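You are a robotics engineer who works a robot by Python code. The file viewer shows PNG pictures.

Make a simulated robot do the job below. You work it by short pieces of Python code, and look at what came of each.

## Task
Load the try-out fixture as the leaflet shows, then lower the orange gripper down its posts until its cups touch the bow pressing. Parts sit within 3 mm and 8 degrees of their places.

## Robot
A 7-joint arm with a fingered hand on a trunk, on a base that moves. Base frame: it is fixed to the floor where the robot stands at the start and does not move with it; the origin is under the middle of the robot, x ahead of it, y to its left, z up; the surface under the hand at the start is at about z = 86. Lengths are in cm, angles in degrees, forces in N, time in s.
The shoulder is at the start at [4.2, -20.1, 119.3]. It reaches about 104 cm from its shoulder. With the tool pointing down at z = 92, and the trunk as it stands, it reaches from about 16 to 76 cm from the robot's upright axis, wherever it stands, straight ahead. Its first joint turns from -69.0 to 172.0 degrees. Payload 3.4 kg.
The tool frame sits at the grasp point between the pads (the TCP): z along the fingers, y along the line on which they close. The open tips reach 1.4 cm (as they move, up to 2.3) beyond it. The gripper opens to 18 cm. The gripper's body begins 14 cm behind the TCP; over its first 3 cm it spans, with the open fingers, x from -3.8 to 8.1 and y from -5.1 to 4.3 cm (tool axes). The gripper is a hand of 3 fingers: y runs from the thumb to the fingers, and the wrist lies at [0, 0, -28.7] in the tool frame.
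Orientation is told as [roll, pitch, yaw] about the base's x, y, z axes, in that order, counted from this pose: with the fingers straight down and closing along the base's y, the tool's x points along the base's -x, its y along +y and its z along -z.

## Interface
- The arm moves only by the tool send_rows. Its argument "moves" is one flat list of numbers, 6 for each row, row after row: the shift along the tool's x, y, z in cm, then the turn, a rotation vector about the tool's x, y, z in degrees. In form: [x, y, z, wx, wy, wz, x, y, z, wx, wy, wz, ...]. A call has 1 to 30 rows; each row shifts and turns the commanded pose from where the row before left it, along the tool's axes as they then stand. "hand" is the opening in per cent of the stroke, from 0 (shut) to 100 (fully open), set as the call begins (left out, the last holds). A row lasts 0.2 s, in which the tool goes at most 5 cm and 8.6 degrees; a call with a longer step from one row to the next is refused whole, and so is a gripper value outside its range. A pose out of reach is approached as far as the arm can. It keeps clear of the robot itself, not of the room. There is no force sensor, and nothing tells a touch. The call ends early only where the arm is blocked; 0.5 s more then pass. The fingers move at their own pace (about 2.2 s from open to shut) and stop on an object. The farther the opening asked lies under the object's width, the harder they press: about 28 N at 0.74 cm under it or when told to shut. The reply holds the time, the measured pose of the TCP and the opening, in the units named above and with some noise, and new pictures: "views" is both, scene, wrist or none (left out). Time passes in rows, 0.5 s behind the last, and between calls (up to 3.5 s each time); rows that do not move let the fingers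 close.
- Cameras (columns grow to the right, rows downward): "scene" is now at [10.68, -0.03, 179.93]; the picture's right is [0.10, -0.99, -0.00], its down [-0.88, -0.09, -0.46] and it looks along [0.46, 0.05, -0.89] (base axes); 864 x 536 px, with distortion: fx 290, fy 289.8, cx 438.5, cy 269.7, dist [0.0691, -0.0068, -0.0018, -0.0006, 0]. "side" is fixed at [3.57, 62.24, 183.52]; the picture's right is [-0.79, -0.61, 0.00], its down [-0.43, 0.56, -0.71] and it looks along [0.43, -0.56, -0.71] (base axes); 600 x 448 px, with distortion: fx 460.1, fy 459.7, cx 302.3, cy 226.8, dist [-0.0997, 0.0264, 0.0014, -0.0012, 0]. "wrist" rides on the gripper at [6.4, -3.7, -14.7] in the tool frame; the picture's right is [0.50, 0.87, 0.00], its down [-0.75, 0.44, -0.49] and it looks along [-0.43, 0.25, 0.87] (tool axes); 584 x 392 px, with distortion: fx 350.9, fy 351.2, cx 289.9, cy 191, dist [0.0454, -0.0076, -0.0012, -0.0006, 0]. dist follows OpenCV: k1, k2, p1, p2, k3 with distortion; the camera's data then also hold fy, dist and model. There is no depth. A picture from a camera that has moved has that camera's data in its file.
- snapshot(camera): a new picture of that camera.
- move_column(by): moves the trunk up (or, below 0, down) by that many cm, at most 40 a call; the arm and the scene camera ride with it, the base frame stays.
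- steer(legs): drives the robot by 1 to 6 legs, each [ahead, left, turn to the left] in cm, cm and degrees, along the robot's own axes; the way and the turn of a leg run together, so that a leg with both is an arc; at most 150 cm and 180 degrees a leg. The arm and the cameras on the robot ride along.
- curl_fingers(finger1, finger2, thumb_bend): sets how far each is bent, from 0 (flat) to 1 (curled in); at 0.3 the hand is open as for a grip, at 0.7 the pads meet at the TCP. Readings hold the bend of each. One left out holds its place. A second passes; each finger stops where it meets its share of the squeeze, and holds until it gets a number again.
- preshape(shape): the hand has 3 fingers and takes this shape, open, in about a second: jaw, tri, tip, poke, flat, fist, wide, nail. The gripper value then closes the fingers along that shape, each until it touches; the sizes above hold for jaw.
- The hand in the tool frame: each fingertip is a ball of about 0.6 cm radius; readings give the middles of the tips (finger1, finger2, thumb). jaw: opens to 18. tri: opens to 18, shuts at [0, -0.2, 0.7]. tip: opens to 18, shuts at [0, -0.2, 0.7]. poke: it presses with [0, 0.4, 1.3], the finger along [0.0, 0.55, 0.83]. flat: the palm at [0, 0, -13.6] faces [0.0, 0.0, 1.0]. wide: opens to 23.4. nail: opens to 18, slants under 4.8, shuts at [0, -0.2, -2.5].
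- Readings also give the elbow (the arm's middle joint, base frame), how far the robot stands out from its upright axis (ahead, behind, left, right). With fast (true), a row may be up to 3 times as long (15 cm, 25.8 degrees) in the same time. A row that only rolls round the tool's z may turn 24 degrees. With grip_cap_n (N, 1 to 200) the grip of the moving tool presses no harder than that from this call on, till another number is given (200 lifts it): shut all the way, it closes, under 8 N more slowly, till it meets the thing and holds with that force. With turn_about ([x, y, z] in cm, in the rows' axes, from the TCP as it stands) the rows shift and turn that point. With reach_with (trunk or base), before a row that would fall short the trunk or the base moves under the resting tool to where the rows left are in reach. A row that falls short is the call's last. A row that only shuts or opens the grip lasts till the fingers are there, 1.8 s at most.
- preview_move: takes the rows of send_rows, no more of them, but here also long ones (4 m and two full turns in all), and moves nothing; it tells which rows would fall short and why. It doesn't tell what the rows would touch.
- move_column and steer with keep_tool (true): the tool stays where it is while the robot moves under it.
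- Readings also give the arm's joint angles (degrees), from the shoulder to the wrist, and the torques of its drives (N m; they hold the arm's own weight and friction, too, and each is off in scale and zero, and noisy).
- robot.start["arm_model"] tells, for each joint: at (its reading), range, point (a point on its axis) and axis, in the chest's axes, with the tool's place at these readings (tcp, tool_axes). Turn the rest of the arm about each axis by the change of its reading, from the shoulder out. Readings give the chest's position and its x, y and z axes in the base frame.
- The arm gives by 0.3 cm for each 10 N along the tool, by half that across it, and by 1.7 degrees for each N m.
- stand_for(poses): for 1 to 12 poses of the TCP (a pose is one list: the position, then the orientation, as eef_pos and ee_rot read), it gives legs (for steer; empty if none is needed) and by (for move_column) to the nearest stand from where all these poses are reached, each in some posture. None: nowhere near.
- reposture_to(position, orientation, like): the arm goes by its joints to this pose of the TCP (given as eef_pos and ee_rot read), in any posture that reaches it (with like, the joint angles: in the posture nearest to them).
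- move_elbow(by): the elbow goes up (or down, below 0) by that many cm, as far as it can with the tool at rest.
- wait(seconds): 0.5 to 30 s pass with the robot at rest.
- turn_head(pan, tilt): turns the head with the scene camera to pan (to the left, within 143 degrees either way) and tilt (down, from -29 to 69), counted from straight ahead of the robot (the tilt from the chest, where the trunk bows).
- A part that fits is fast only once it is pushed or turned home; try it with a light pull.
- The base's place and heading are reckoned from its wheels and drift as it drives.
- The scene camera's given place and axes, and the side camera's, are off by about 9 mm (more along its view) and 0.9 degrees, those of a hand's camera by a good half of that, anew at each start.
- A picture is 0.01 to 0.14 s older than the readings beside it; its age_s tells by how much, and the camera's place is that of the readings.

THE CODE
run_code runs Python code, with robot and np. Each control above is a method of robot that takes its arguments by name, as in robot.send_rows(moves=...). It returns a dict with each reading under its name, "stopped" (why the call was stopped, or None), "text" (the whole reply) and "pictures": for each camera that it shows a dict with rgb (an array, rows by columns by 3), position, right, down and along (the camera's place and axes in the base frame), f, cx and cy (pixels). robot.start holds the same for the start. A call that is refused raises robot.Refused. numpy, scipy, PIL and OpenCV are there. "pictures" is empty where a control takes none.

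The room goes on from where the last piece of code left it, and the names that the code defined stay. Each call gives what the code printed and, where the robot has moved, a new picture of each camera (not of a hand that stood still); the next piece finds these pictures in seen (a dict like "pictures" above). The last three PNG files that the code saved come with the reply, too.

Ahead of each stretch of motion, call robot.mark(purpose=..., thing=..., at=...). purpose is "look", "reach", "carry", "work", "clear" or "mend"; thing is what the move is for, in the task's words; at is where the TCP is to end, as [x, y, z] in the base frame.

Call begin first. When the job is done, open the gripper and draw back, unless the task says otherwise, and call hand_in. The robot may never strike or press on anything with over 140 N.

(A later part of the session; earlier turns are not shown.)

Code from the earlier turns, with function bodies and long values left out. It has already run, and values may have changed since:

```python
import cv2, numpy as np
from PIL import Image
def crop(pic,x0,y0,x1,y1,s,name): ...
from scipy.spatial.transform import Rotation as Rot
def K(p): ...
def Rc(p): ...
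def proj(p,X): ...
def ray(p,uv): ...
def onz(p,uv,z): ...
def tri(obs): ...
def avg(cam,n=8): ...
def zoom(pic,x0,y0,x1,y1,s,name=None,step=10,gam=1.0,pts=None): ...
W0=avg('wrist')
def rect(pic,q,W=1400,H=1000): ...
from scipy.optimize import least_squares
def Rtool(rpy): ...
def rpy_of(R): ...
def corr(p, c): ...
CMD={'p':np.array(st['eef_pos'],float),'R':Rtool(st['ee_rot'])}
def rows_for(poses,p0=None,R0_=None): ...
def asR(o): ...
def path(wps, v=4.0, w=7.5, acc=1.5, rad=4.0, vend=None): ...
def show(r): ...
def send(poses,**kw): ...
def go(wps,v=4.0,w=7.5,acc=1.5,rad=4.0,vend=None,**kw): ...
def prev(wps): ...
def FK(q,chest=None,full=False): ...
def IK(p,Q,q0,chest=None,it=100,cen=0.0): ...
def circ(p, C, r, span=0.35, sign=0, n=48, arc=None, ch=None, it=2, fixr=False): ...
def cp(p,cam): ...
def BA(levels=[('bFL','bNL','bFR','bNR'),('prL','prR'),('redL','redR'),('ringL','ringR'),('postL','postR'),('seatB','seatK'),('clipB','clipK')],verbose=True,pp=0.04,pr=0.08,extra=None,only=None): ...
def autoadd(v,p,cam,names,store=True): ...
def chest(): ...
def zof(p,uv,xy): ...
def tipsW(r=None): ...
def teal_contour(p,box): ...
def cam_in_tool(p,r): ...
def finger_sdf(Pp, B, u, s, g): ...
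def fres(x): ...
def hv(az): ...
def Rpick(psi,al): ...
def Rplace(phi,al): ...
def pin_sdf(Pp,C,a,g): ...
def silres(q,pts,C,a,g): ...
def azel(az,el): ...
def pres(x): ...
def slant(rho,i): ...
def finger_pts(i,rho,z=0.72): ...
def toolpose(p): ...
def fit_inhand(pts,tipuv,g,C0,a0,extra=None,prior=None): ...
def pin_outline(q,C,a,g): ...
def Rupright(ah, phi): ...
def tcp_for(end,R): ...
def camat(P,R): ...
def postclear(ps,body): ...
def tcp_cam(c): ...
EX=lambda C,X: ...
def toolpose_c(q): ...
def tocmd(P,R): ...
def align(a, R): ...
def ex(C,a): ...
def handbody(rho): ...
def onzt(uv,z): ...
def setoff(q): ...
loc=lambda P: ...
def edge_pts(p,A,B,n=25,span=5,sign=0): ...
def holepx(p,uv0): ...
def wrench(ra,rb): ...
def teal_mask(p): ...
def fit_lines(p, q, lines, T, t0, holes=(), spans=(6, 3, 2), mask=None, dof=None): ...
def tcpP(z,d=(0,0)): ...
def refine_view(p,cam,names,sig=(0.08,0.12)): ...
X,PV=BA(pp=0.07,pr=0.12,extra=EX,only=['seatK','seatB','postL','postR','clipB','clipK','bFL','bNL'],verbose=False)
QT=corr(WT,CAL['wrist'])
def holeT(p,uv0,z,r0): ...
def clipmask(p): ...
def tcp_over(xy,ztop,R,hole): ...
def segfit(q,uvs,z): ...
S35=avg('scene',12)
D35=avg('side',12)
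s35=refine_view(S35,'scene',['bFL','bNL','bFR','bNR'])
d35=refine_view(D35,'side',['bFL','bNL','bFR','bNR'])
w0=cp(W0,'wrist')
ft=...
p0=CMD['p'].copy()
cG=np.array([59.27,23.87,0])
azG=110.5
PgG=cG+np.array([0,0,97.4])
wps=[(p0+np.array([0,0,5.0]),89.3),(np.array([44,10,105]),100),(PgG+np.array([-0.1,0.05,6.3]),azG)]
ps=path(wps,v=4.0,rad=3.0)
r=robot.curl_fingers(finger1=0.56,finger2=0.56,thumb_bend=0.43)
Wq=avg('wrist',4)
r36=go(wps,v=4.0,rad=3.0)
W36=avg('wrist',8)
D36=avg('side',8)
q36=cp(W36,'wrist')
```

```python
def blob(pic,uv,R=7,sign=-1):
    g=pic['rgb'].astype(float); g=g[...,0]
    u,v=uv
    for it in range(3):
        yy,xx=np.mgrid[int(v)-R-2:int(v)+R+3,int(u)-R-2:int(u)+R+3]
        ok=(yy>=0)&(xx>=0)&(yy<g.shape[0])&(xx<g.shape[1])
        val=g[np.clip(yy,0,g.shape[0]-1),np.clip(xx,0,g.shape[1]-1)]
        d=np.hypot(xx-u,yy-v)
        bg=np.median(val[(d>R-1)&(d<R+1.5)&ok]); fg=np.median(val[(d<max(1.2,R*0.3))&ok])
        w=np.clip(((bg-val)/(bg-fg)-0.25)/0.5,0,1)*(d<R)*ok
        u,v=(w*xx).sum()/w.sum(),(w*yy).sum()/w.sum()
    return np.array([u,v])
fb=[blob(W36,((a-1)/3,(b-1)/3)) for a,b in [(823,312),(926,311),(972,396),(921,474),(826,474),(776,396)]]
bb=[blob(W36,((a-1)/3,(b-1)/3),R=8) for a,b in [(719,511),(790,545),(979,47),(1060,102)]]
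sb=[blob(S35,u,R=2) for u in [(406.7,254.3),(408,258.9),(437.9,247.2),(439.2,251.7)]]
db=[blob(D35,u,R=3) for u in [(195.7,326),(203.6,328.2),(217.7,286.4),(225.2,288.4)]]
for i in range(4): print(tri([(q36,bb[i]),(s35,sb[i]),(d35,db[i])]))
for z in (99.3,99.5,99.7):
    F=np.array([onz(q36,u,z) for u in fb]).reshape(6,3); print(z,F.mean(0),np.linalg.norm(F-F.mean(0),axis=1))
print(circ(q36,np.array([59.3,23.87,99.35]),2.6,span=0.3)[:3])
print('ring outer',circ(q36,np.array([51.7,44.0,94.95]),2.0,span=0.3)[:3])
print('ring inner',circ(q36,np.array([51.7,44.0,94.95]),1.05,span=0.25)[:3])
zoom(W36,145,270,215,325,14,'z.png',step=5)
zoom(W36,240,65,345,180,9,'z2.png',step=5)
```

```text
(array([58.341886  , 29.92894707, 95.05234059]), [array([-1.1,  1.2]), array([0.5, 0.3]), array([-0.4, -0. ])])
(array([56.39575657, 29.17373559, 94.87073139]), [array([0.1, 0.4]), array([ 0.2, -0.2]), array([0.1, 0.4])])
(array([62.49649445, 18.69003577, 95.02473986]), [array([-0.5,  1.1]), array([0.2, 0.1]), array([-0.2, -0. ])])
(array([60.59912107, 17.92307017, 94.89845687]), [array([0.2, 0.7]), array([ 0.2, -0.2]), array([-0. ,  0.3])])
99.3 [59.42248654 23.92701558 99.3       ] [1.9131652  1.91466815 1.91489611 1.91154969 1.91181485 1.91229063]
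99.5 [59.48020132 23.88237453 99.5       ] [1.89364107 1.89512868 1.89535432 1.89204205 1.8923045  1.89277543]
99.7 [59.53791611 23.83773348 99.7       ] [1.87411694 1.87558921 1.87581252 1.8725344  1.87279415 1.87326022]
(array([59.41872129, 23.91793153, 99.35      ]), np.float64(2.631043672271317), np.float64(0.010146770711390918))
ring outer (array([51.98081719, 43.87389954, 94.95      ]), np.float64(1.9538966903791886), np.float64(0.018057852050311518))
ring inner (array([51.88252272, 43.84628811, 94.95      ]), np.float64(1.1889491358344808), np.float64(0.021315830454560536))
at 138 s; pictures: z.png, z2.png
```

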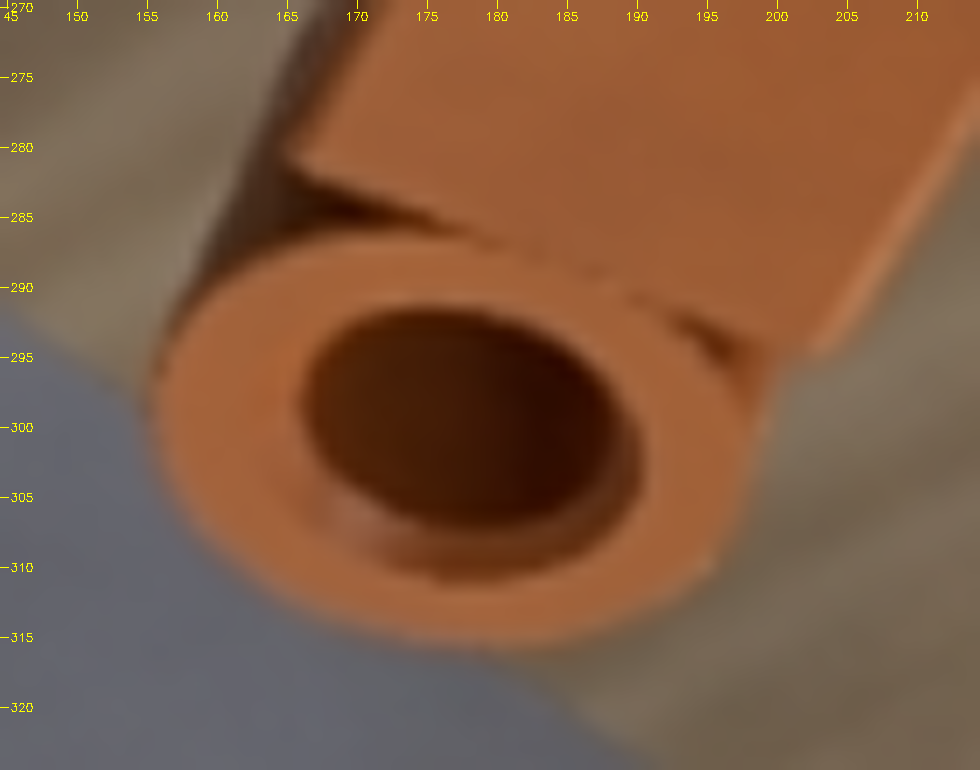

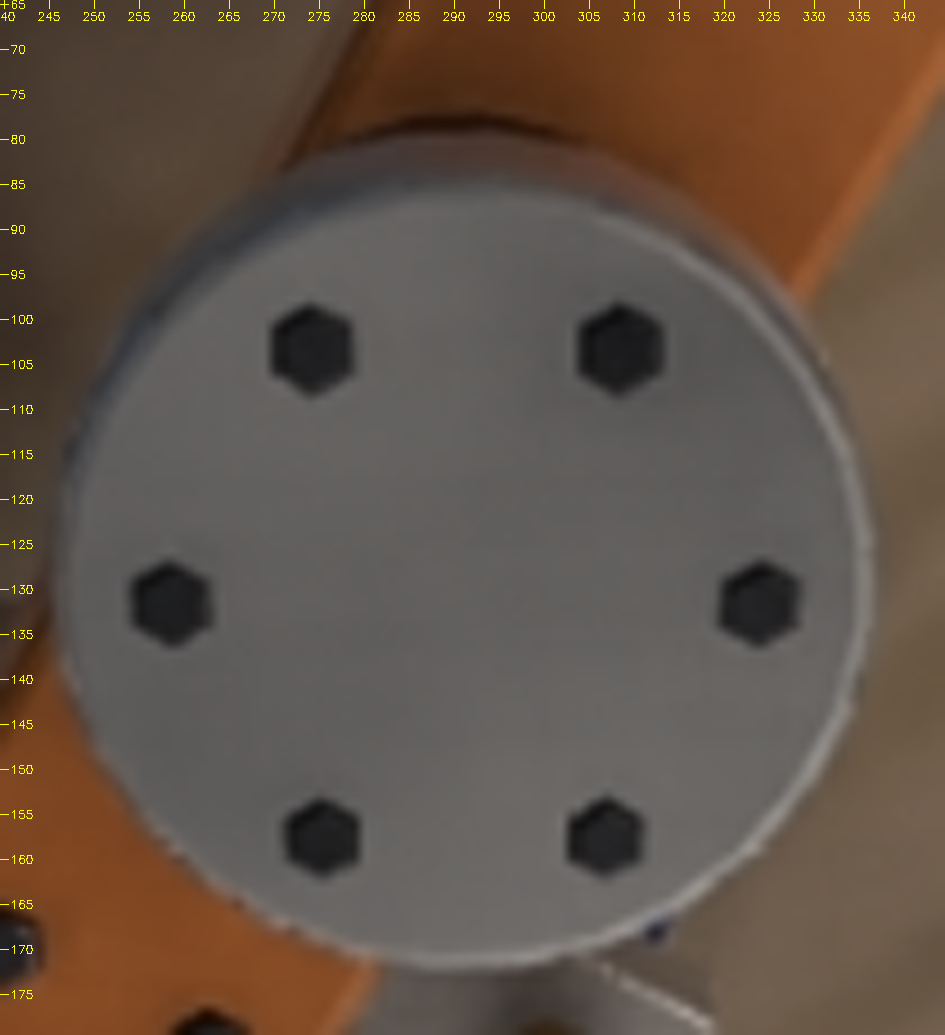

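```python
cG=np.array([59.44,23.92,0]); azG=110.55
PgG=cG+np.array([0,0,97.15])
Pc,Rc2=tocmd(PgG,asR(azG))
print(Pc,rpy_of(Rc2))
robot.mark(purpose='reach',thing='orange gripper',at=list(np.round(PgG,1)))
r=go([(Pc+np.array([0,0,4.0]),Rc2),(Pc,Rc2)],v=1.8,acc=0.8,rad=0.5,vend=0.5,hand=39,grip_cap_n=200)
show(r); r37=r
W37=avg('wrist',4); D37=avg('side',6)
Image.fromarray(np.clip(255*(W37['rgb']/255)**0.8,0,255).astype(np.uint8)).resize((1168,784),Image.BICUBIC).save('w0.png')
zoom(D37,165,255,255,345,10,'z.png')
```

```text
[59.32019568 23.96665623 97.03253615] [-6.10073081e-02 -1.48258044e-01  1.10405039e+02]
t 139.6 pos [59.4, 23.95, 97.1] rot [-0.1, 0.1, 110.6] w 7.12 stopped None
  cmd [59.32 23.97 97.03] [-1.000e-01 -1.000e-01  1.104e+02] tips [[3.52, 2.07, 0.78], [-3.61, 2.1, 0.65], [0.04, -4.24, 0.66]] bend [0.54, 0.54, 0.54]
  q [96.7, 1.9, -105.9, 57.8, -76.9, 79.9, 33.3] tau [27.45, 2.29, 7.38, -2.43, 0.51, -0.07, 0.02] elbow [41.06, -6.11, 131.76] chest [1.08, 11.95, 128.6]
t 139.6 pos [59.4, 23.95, 97.1] rot [-0.1, 0.1, 110.6] w 7.12 stopped None
  cmd [59.32 23.97 97.03] [-1.000e-01 -1.000e-01  1.104e+02] tips [[3.52, 2.07, 0.78], [-3.61, 2.1, 0.65], [0.04, -4.24, 0.66]] bend [0.54, 0.54, 0.54]
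  q [96.7, 1.9, -105.9, 57.8, -76.9, 79.9, 33.3] tau [27.45, 2.29, 7.38, -2.43, 0.51, -0.07, 0.02] elbow [41.06, -6.11, 131.76] chest [1.08, 11.95, 128.6]
at 140 s; pictures: scene, wrist, side, w0.png, z.png
```

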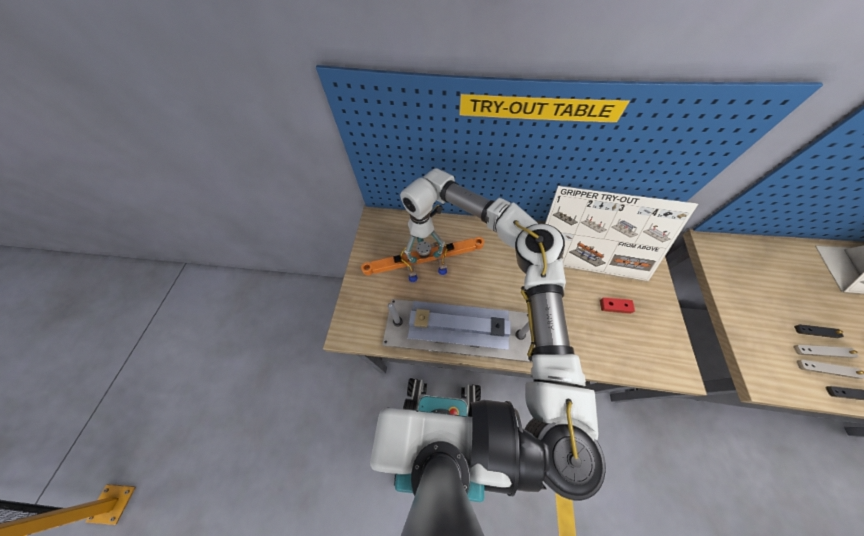

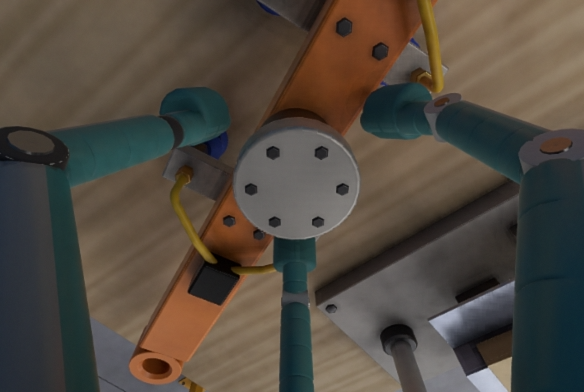

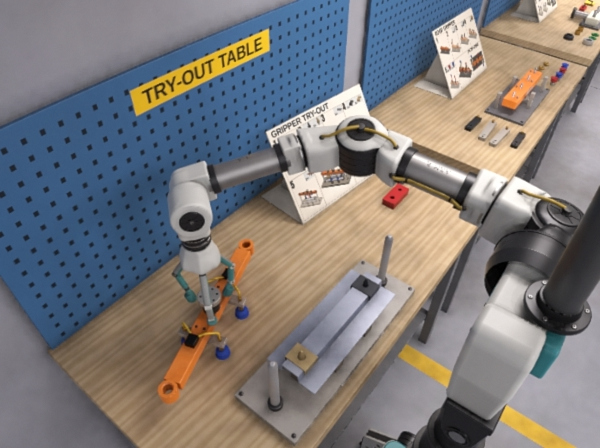

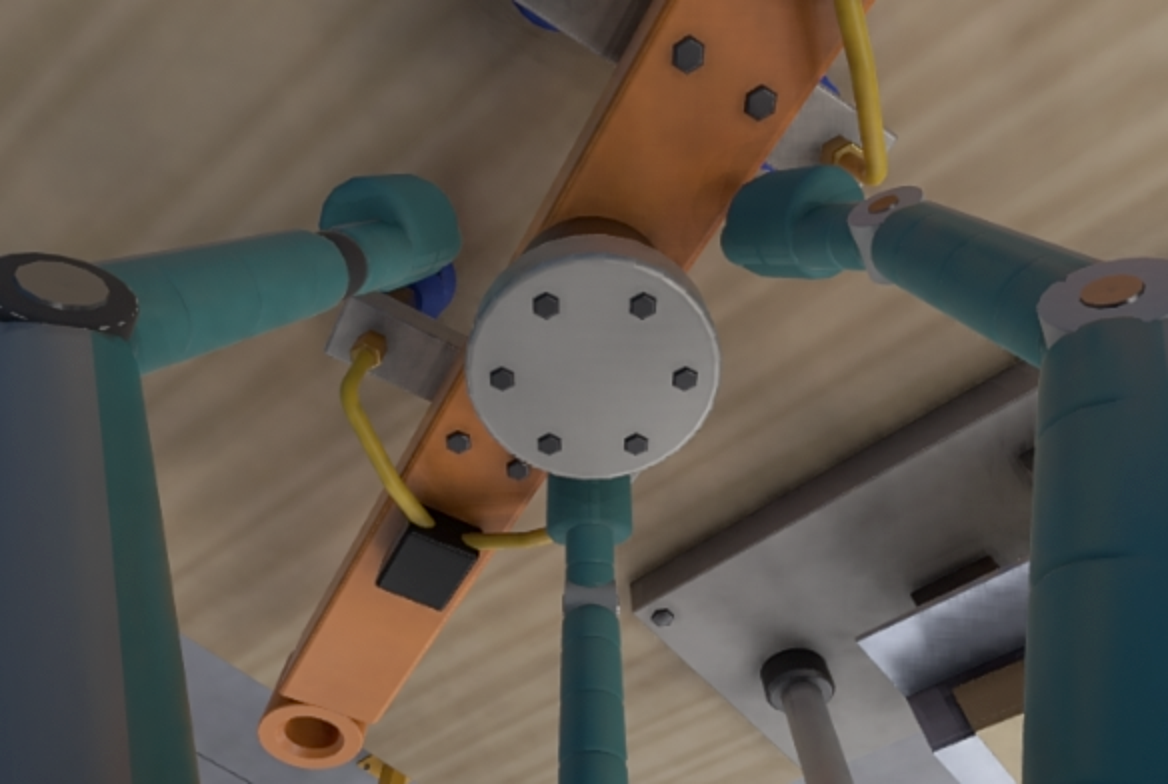

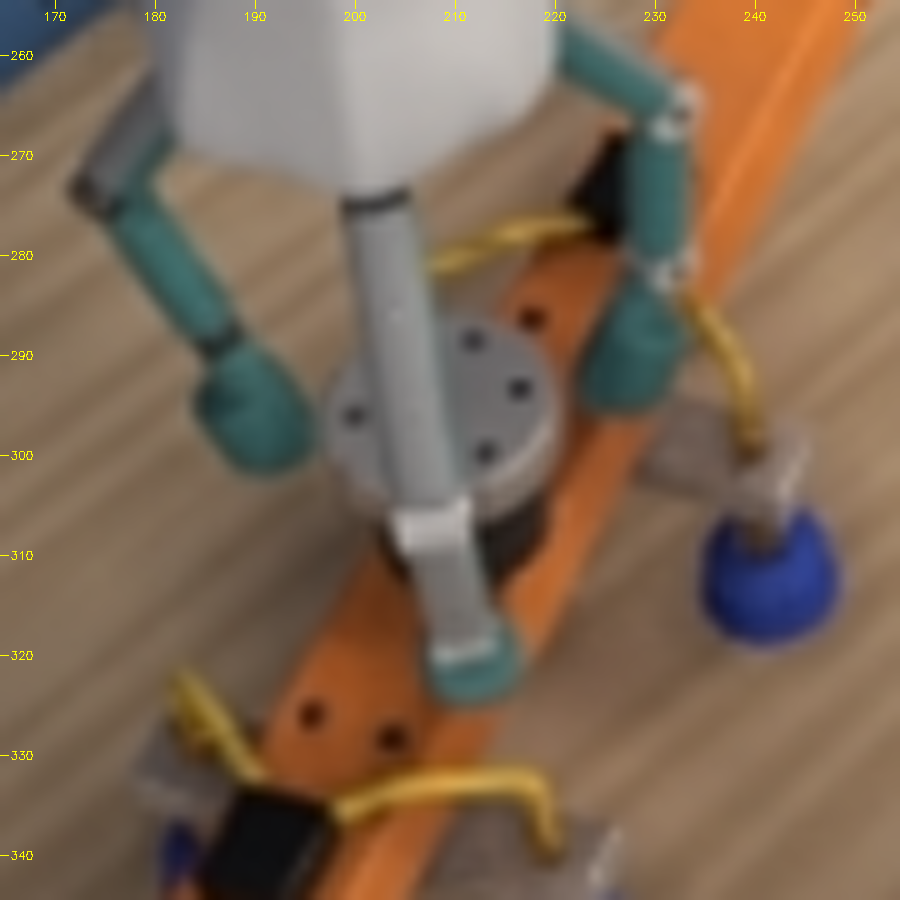

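```python
q37=cp(W37,'wrist')
def feats(pic,seedF,seedB):
    return [blob(pic,u,R=9) for u in seedF],[blob(pic,u,R=r_) for u,r_ in zip(seedB,(8,7,11,11))]
sF=[((a-.5)/2,(b-.5)/2) for a,b in [(546,306),(643,306),(684,378),(636,443),(549,443),(502,378)]]
sB=[((a-.5)/2,(b-.5)/2) for a,b in [(458,442),(516,468),(688,54),(760,103)]]
fb2,bb2=feats(W37,sF,sB)
qT=dict(W37); qT.update(QT)
Pt,Rt=toolpose_c(q37); print(Pt,rpy_of(Rt))
for z in (-2.1,-2.3,-2.5):
    F=np.array([onz(qT,u,z) for u in fb2]).reshape(6,3); print(z,F.mean(0),np.linalg.norm(F-F.mean(0),axis=1).mean())
for z in (2.0,2.2,2.4):
    F=np.array([onz(qT,u,z) for u in bb2]).reshape(4,3); print(z,F[[0,2,3]].round(2),np.linalg.norm(F[0]-F[2]))
print(holeT(W37,(155.5,367),2.3,1.95))
r38=robot.send_rows(moves=[0]*6,hand=0); show(r38)
W38=avg('wrist',6); D38=avg('side',6)
Image.fromarray(np.clip(255*(W38['rgb']/255)**0.8,0,255).astype(np.uint8)).resize((1168,784),Image.BICUBIC).save('w0.png')
zoom(D38,165,255,255,345,10,'z.png')
```

```text
[59.34148908 24.01417423 97.15494177] [-6.89673824e-02  9.52136956e-02  1.10581246e+02]
-2.1 [-0.03134751  0.05448394 -2.1       ] 1.9359455360021702
-2.3 [ 0.06356177 -0.00614484 -2.3       ] 1.9060902505694461
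-2.5 [ 0.15847105 -0.06677361 -2.5       ] 1.8762349651367218
2.0 [[-5.78 -1.07  2.  ]
 [ 6.06 -1.04  2.  ]
 [ 6.06  0.93  2.  ]] 11.843804571201916
2.2 [[-5.92 -1.03  2.2 ]
 [ 6.06 -1.01  2.2 ]
 [ 6.06  0.99  2.2 ]] 11.982581296486014
2.4 [[-6.06 -1.    2.4 ]
 [ 6.06 -0.98  2.4 ]
 [ 6.06  1.05  2.4 ]] 12.121358021770106
(array([-2.15075852e+01, -1.17210885e-02,  2.30000000e+00]), np.float64(1.9786728955398474), np.float64(0.01582006731733987), array([154.8654847 , 368.41879427]))
t 141.5 pos [59.46, 24.17, 96.92] rot [-0.1, 0.1, 110.6] w 3.76 stopped None
  cmd [59.32 23.97 97.03] [-1.000e-01 -1.000e-01  1.104e+02] tips [[2.11, 1.27, 0.75], [-1.96, 1.18, 0.75], [-0.04, -2.35, 0.63]] bend [0.62, 0.63, 0.62]
  q [96.7, 1.9, -105.9, 57.7, -76.9, 79.9, 33.2] tau [27.42, 1.96, 7.1, -2.84, 0.7, 0.81, -0.01] elbow [41.08, -5.87, 131.68] chest [1.14, 12.0, 128.6]
at 142 s; pictures: scene, wrist, side, w0.png, z.png
```

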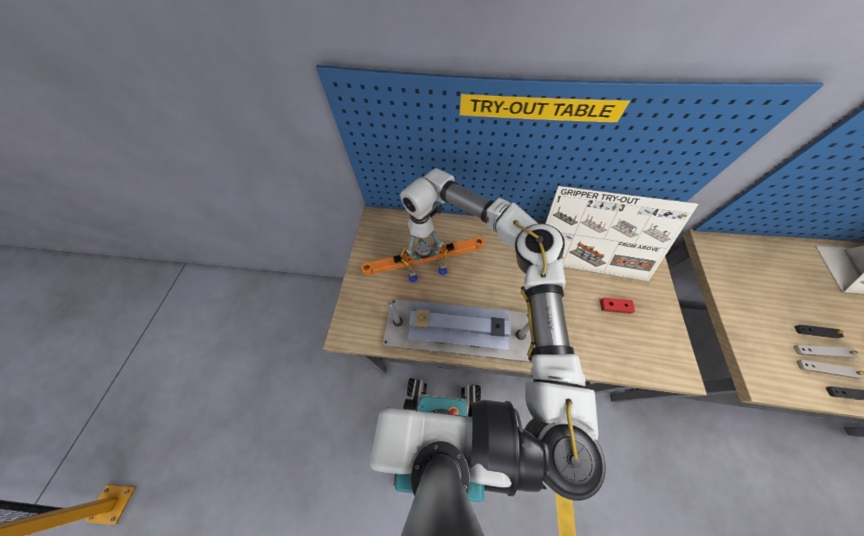

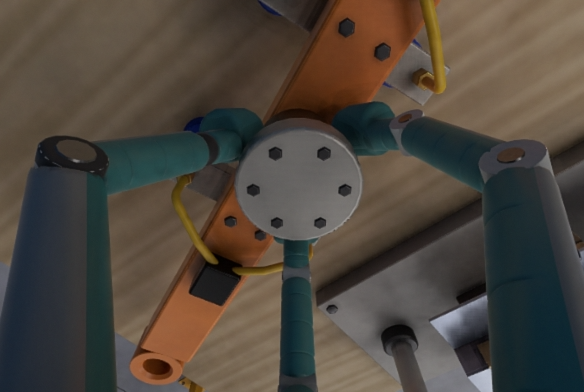

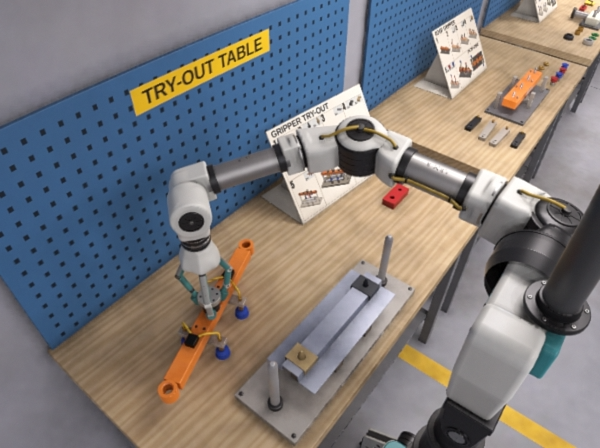

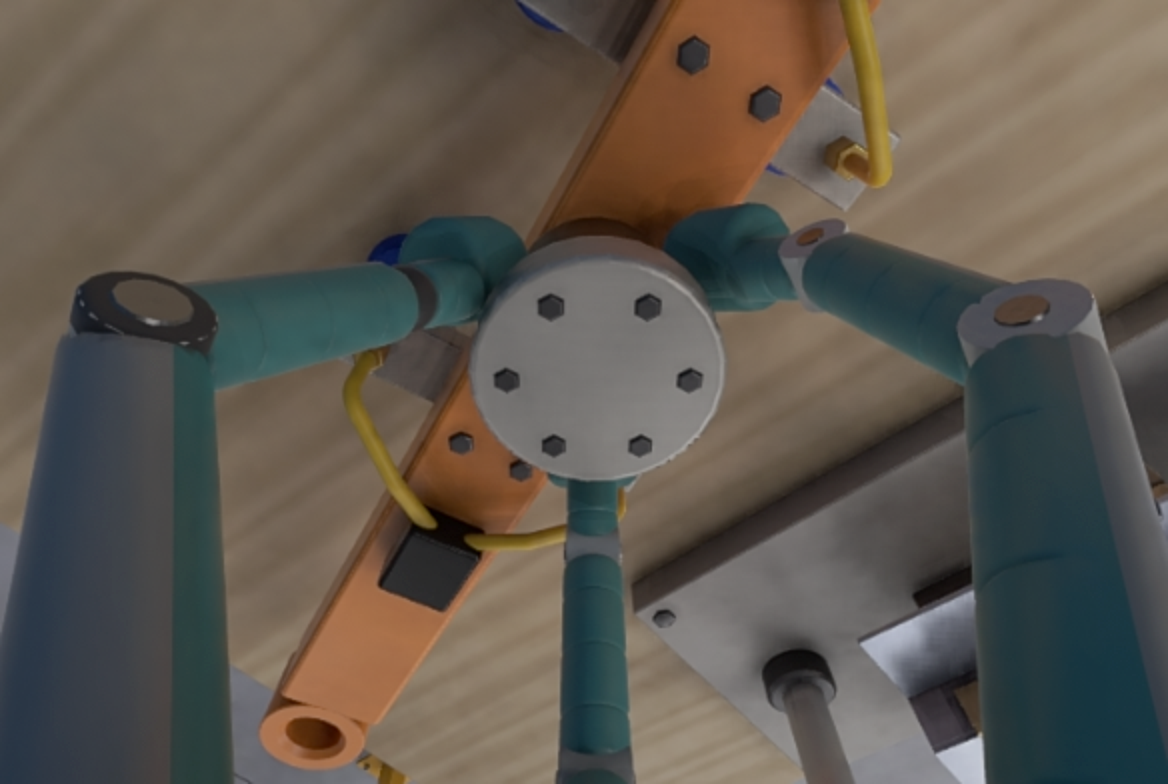

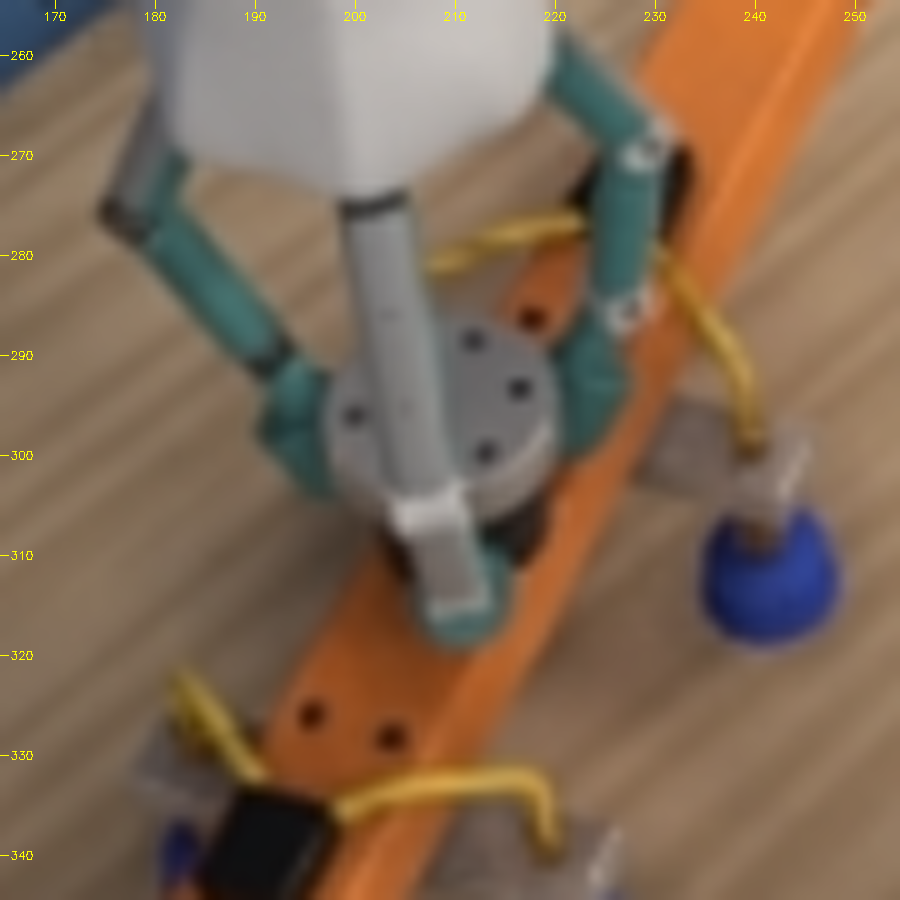

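```python
qT=dict(W37); qT.update(QT)
oG=np.array([0.06,0,2.3])
MF=np.array([onz(qT,u,-2.3) for u in fb2]).reshape(6,3)-oG
MB=np.array([onz(qT,u,2.22) for u in bb2]).reshape(4,3)-oG
hr=holeT(W37,(155.5,367),2.3,1.95)
MR=hr[0]-oG
print(MF.round(2),MB.round(2),MR)
GP={'t':oG.copy(),'rv':np.zeros(3)}
def fitG(pic,verbose=True):
    qT=dict(pic); qT.update(QT)
    t=GP['t'].copy(); rv=GP['rv'].copy()
    M=np.vstack([MF,MB[[0,2,3]],MR]); Rs=[9]*6+[8,11,11]
    for it in range(3):
        Rm=Rot.from_rotvec(rv).as_matrix()
        U=proj(qT,M@Rm.T+t)
        O=[blob(pic,U[i],R=Rs[i]) for i in range(9)]
        O.append(holeT(pic,U[9],(Rm@MR+t)[2],1.95)[3])
        O=np.array(O)
        f=lambda x:(proj(qT,M@Rot.from_rotvec(x[3:]).as_matrix().T+x[:3])-O).ravel()
        s=least_squares(f,np.r_[t,rv],loss='soft_l1',f_scale=0.5); t=s.x[:3]; rv=s.x[3:]
    GP['t']=t; GP['rv']=rv
    if verbose: print('in-hand t',t.round(3),'rv deg',np.degrees(rv).round(2),'rms',np.sqrt(np.mean(s.fun**2)).round(2), 'ring px',O[9].round(1))
    return t,Rot.from_rotvec(rv).as_matrix()
fitG(W37); fitG(W38)
robot.mark(purpose='carry',thing='orange gripper',at=[34.23,9.06,104.2])
p0=CMD['p'].copy()
r39=go([(p0+np.array([0,0,3.5]),CMD['R'].copy())],v=1.2,acc=0.5,vend=0.5); show(r39)
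W39=avg('wrist',6); D39=avg('side',6)
fitG(W39)
Image.fromarray(np.clip(255*(W39['rgb']/255)**0.8,0,255).astype(np.uint8)).resize((1168,784),Image.BICUBIC).save('w0.png')
zoom(D39,135,220,275,410,5,'z.png')
```

```text
[[ 0.96 -1.66 -4.6 ]
 [ 1.91 -0.   -4.6 ]
 [ 0.96  1.64 -4.6 ]
 [-0.95  1.64 -4.6 ]
 [-1.9  -0.01 -4.6 ]
 [-0.95 -1.66 -4.6 ]] [[-5.99 -1.03 -0.08]
 [-6.02  0.96 -0.08]
 [ 6.   -1.01 -0.08]
 [ 6.    1.   -0.08]] [-2.15675852e+01 -1.17210885e-02  8.88178420e-16]
in-hand t [ 0.06 -0.    2.3 ] rv deg [0. 0. 0.] rms 0.0 ring px [154.9 368.4]
in-hand t [0.095 0.085 2.257] rv deg [0.06 0.   0.05] rms 0.07 ring px [155.7 369. ]
t 143.8 pos [59.4, 24.01, 100.52] rot [-0.1, 0.0, 110.6] w 3.77 stopped None
  cmd [ 59.32  23.97 100.53] [-1.000e-01 -1.000e-01  1.104e+02] tips [[2.02, 1.46, 0.71], [-1.86, 1.33, 0.62], [0.03, -2.16, 0.64]] bend [0.62, 0.63, 0.62]
  q [99.5, 2.5, -104.5, 58.7, -75.7, 82.5, 33.7] tau [35.99, 3.01, 12.68, -3.87, 1.44, 0.01, -0.01] elbow [41.07, -6.48, 133.44] chest [1.23, 12.0, 128.54]
t 143.8 pos [59.4, 24.01, 100.52] rot [-0.1, 0.0, 110.6] w 3.77 stopped None
  cmd [ 59.32  23.97 100.53] [-1.000e-01 -1.000e-01  1.104e+02] tips [[2.02, 1.46, 0.71], [-1.86, 1.33, 0.62], [0.03, -2.16, 0.64]] bend [0.62, 0.63, 0.62]
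  q [99.5, 2.5, -104.5, 58.7, -75.7, 82.5, 33.7] tau [35.99, 3.01, 12.68, -3.87, 1.44, 0.01, -0.01] elbow [41.07, -6.48, 133.44] chest [1.23, 12.0, 128.54]
in-hand t [0.095 0.102 2.339] rv deg [ 1.3  -0.31  0.59] rms 0.08 ring px [153.1 368.7]
at 144 s; pictures: scene, wrist, side, w0.png, z.png
```

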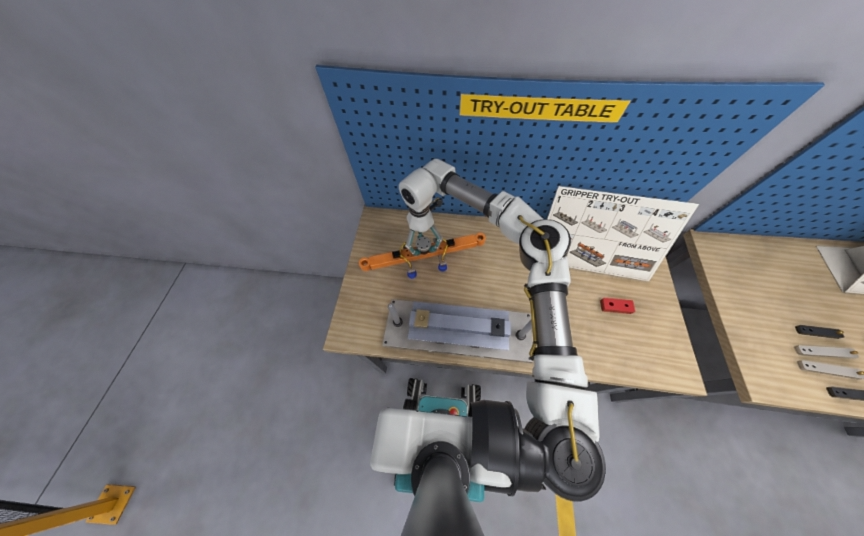

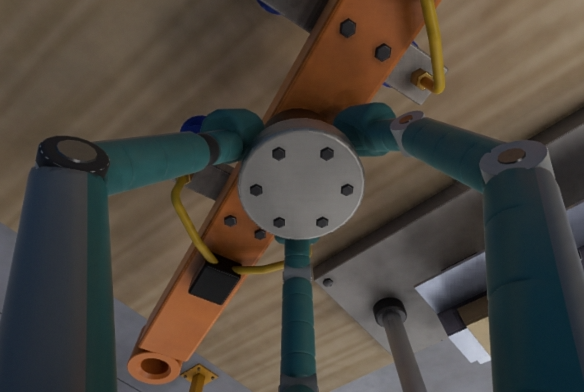

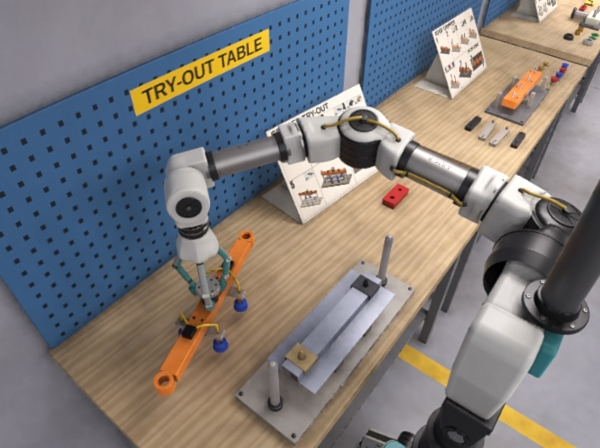

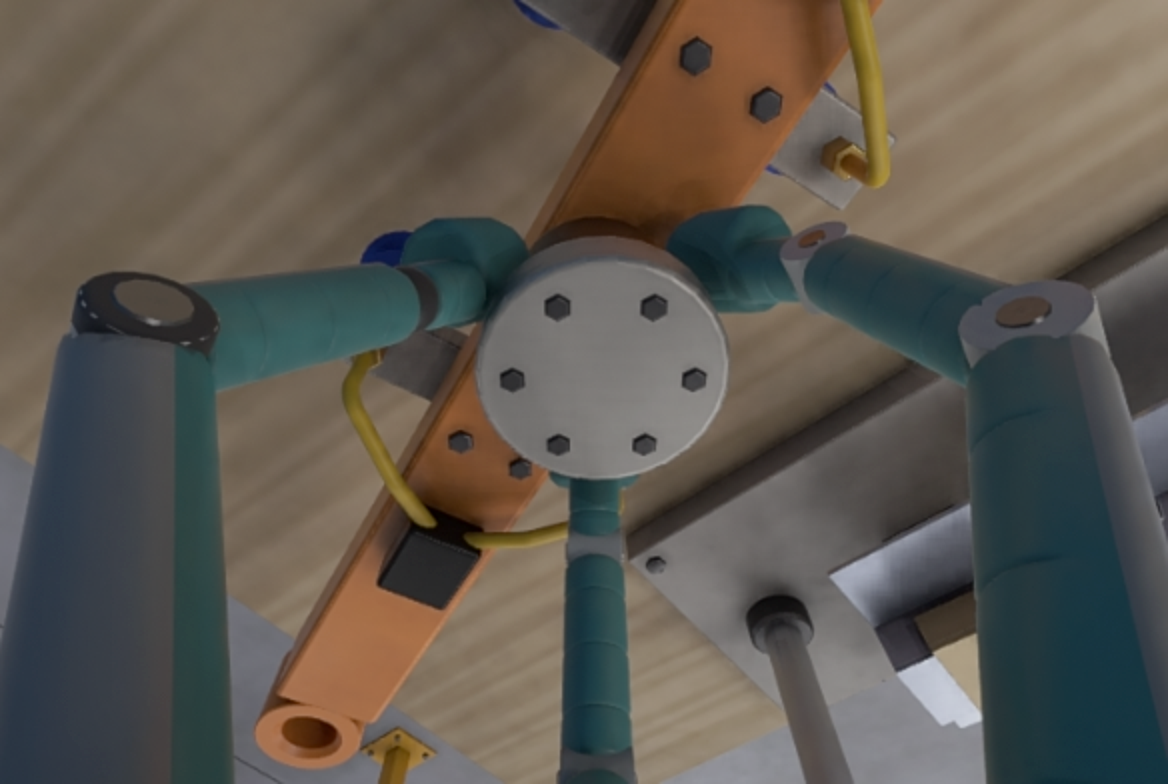

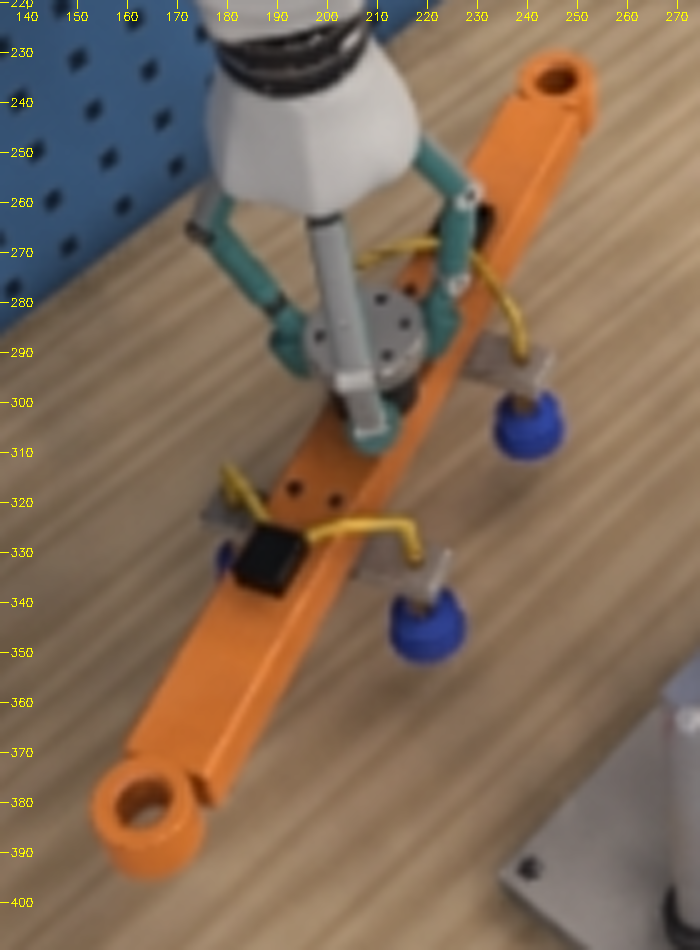

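```python
th=np.linspace(0,2*np.pi,200)
def circpts(C,r): return np.c_[C[0]+r*np.cos(th),C[1]+r*np.sin(th),np.full_like(th,C[2])]
for z in (91.4,91.8,92.2):
    print(z,proj(d35,circpts(np.array([51.8,44.05,z]),1.98))[:,1].max(), proj(w0,circpts(np.array([66.7,3.65,z]),1.98))[:,1].min())
print('top',proj(d35,circpts(np.array([51.8,44.05,94.85]),1.98))[:,1].max(), proj(w0,circpts(np.array([66.7,3.65,94.85]),1.98))[:,1].min())
def toolG(ztop,c=(34.25,9.07),az=89.48):
    Rm=Rot.from_rotvec(GP['rv']).as_matrix()
    Rtl=asR(az)@Rm.T
    return np.array([c[0],c[1],ztop])-Rtl@GP['t'],Rtl
Ph,Rh=toolG(110.3); print(Ph,rpy_of(Rh))
Phc,Rhc=tocmd(Ph,Rh)
p0=CMD['p'].copy()
wps=[(np.array([58.5,23.5,110.5]),109),(np.array([46,16,114.3]),97),(Phc+np.array([0.8,0.5,1.2]),Rhc),(Phc,Rhc)]
ps=path(wps,v=2.6,w=3.0,acc=0.6,rad=6.0)
print(len(ps))
Rm=Rot.from_rotvec(GP['rv']).as_matrix()
for p,R in ps:
    a=p+R@(GP['t']+Rm@np.array([-21.5,0,3.1])); b=p+R@(GP['t']+Rm@np.array([21.5,0,3.1])); c=p+R@(GP['t']+Rm@np.array([0,0,8.7]))
    print(a.round(1),b.round(1),c.round(1))
print(prev(wps+[(Phc-np.array([0,0,9]),Rhc)])['text'])
```

```text
91.4 404.82068374234257 270.028173747673
91.8 403.98850500148 271.6638666509273
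92.2 403.1510891524999 273.31914600247785
top 397.4673975003421 284.8074053193409
[ 34.40514656   9.17715214 112.63549297] [ 1.3005079   0.30047914 90.07539978]
19
[52.  44.1 95.6] [66.6  3.6 95.3] [59.4 24.  89.8]
[52.  44.1 96.5] [66.4  3.6 96.2] [59.3 23.9 90.8]
[51.9 44.  98. ] [66.2  3.5 97.7] [59.2 23.8 92.3]
[ 51.9  44.  100.1] [66.   3.4 99.8] [59.  23.7 94.3]
[ 51.5  43.7 102.5] [ 65.3   3.  102.2] [58.5 23.4 96.8]
[ 50.3  43.  104.6] [ 63.9   2.2 104.3] [57.3 22.7 98.8]
[ 49.5  42.2 106. ] [ 61.2   0.8 105.7] [ 55.4  21.6 100.2]
[ 48.3  41.2 106.8] [ 58.2  -0.7 106.5] [ 53.4  20.3 101.1]
[ 46.9  40.1 107.4] [ 55.3  -2.1 107.2] [ 51.2  19.  101.7]
[ 45.6  38.9 108. ] [ 52.4  -3.5 107.8] [ 49.1  17.8 102.3]
[ 44.2  37.8 108.4] [ 49.4  -4.9 108.2] [ 46.9  16.5 102.7]
[ 42.6  36.5 108.7] [ 46.6  -6.3 108.4] [ 44.7  15.2 102.9]
[ 40.8  35.3 108.7] [ 43.8  -7.6 108.5] [ 42.4  13.9 103. ]
[ 39.1  34.1 108.6] [ 41.1  -8.9 108.5] [ 40.2  12.6 103. ]
[ 37.5  32.8 108.5] [ 38.3 -10.2 108.3] [ 37.9  11.3 102.8]
[ 36.3  31.8 108.3] [ 35.8 -11.2 108.1] [ 36.1  10.3 102.6]
[ 35.1  31.1 108. ] [ 34.6 -11.9 107.8] [ 34.9   9.6 102.3]
[ 34.5  30.7 107.4] [ 34.  -12.3 107.3] [ 34.3   9.2 101.7]
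[ 34.4  30.6 107.1] [ 33.9 -12.4 107. ] [ 34.1   9.1 101.5]
every row is in reach
fingertips at the last pose, as now bent (base frame): [[32.9, 7.1, 102.9], [33.0, 11.1, 102.8], [36.5, 9.2, 102.9]]
every row is in reach
fingertips at the last pose, as now bent (base frame): [[32.9, 7.1, 102.9], [33.0, 11.1, 102.8], [36.5, 9.2, 102.9]]
at 144 s; pictures: scene, wrist, side
```

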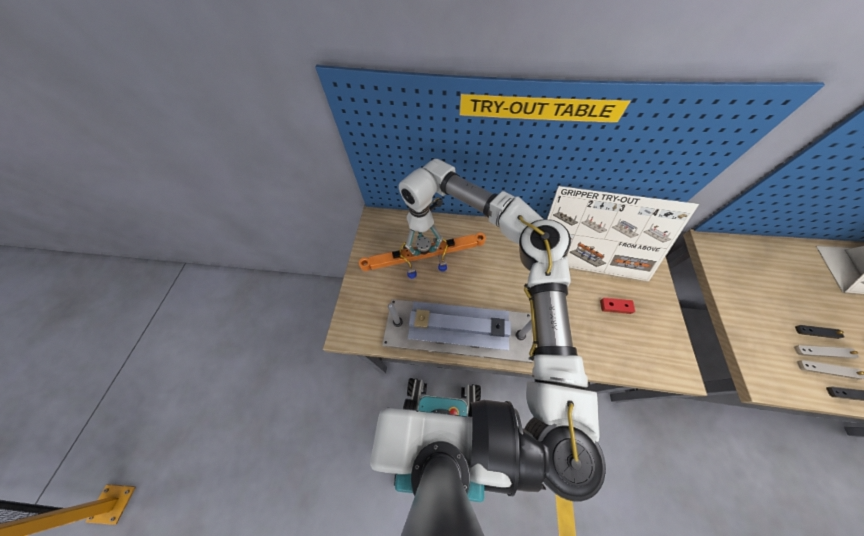

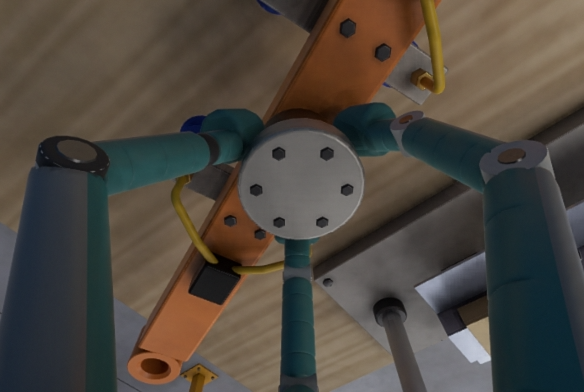

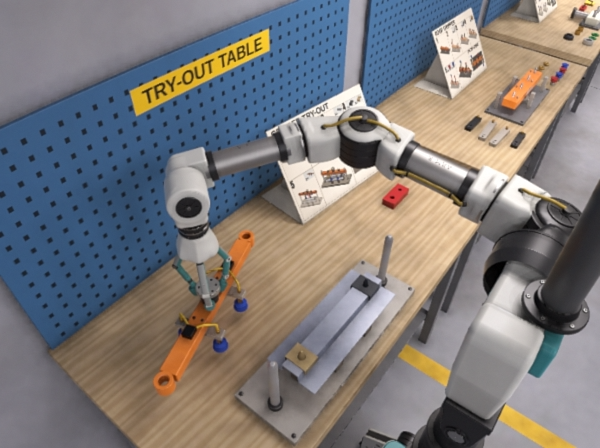

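```python
robot.mark(purpose='carry',thing='orange gripper',at=[34.4,9.2,104.2])
r40=go(wps,v=2.6,w=3.0,acc=0.6,rad=6.0); show(r40)
W40=avg('wrist',8); D40=avg('side',10); S40=avg('scene',10)
fitG(W40)
q40=cp(W40,'wrist'); setoff(q40)
Image.fromarray(np.clip(255*(W40['rgb']/255)**0.8,0,255).astype(np.uint8)).resize((1752,1176),Image.BICUBIC).save('w0.png')
zoom(D40,240,190,430,420,5,'z.png')
zoom(S40,370,285,560,370,9,'z2.png')
```

```text
t 148.3 pos [34.25, 9.24, 112.55] rot [1.2, -0.1, 90.1] w 3.74 stopped None
  cmd [ 34.29   9.22 112.52] [ 1.3  0.1 89.9] tips [[2.21, 1.4, 0.74], [-1.86, 1.33, 0.62], [0.03, -2.16, 0.64]] bend [0.62, 0.63, 0.62]
  q [117.5, 32.6, -99.2, 117.9, -66.8, 85.0, 82.3] tau [23.52, 0.87, 11.7, -5.98, 1.71, 0.04, 0.0] elbow [33.39, -26.13, 143.5] chest [1.11, 11.74, 128.63]
t 148.3 pos [34.25, 9.24, 112.55] rot [1.2, -0.1, 90.1] w 3.74 stopped None
  cmd [ 34.29   9.22 112.52] [ 1.3  0.1 89.9] tips [[2.21, 1.4, 0.74], [-1.86, 1.33, 0.62], [0.03, -2.16, 0.64]] bend [0.62, 0.63, 0.62]
  q [117.5, 32.6, -99.2, 117.9, -66.8, 85.0, 82.3] tau [23.52, 0.87, 11.7, -5.98, 1.71, 0.04, 0.0] elbow [33.39, -26.13, 143.5] chest [1.11, 11.74, 128.63]
in-hand t [0.141 0.1   2.394] rv deg [ 0.96 -0.34  0.54] rms 0.09 ring px [153.7 368. ]
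meas [ 34.26   9.09 112.6 ] [ 1.26  0.   90.01] off [ 0.03  0.13 -0.09]
at 148 s; pictures: scene, wrist, side, w0.png, z.png, z2.png
```

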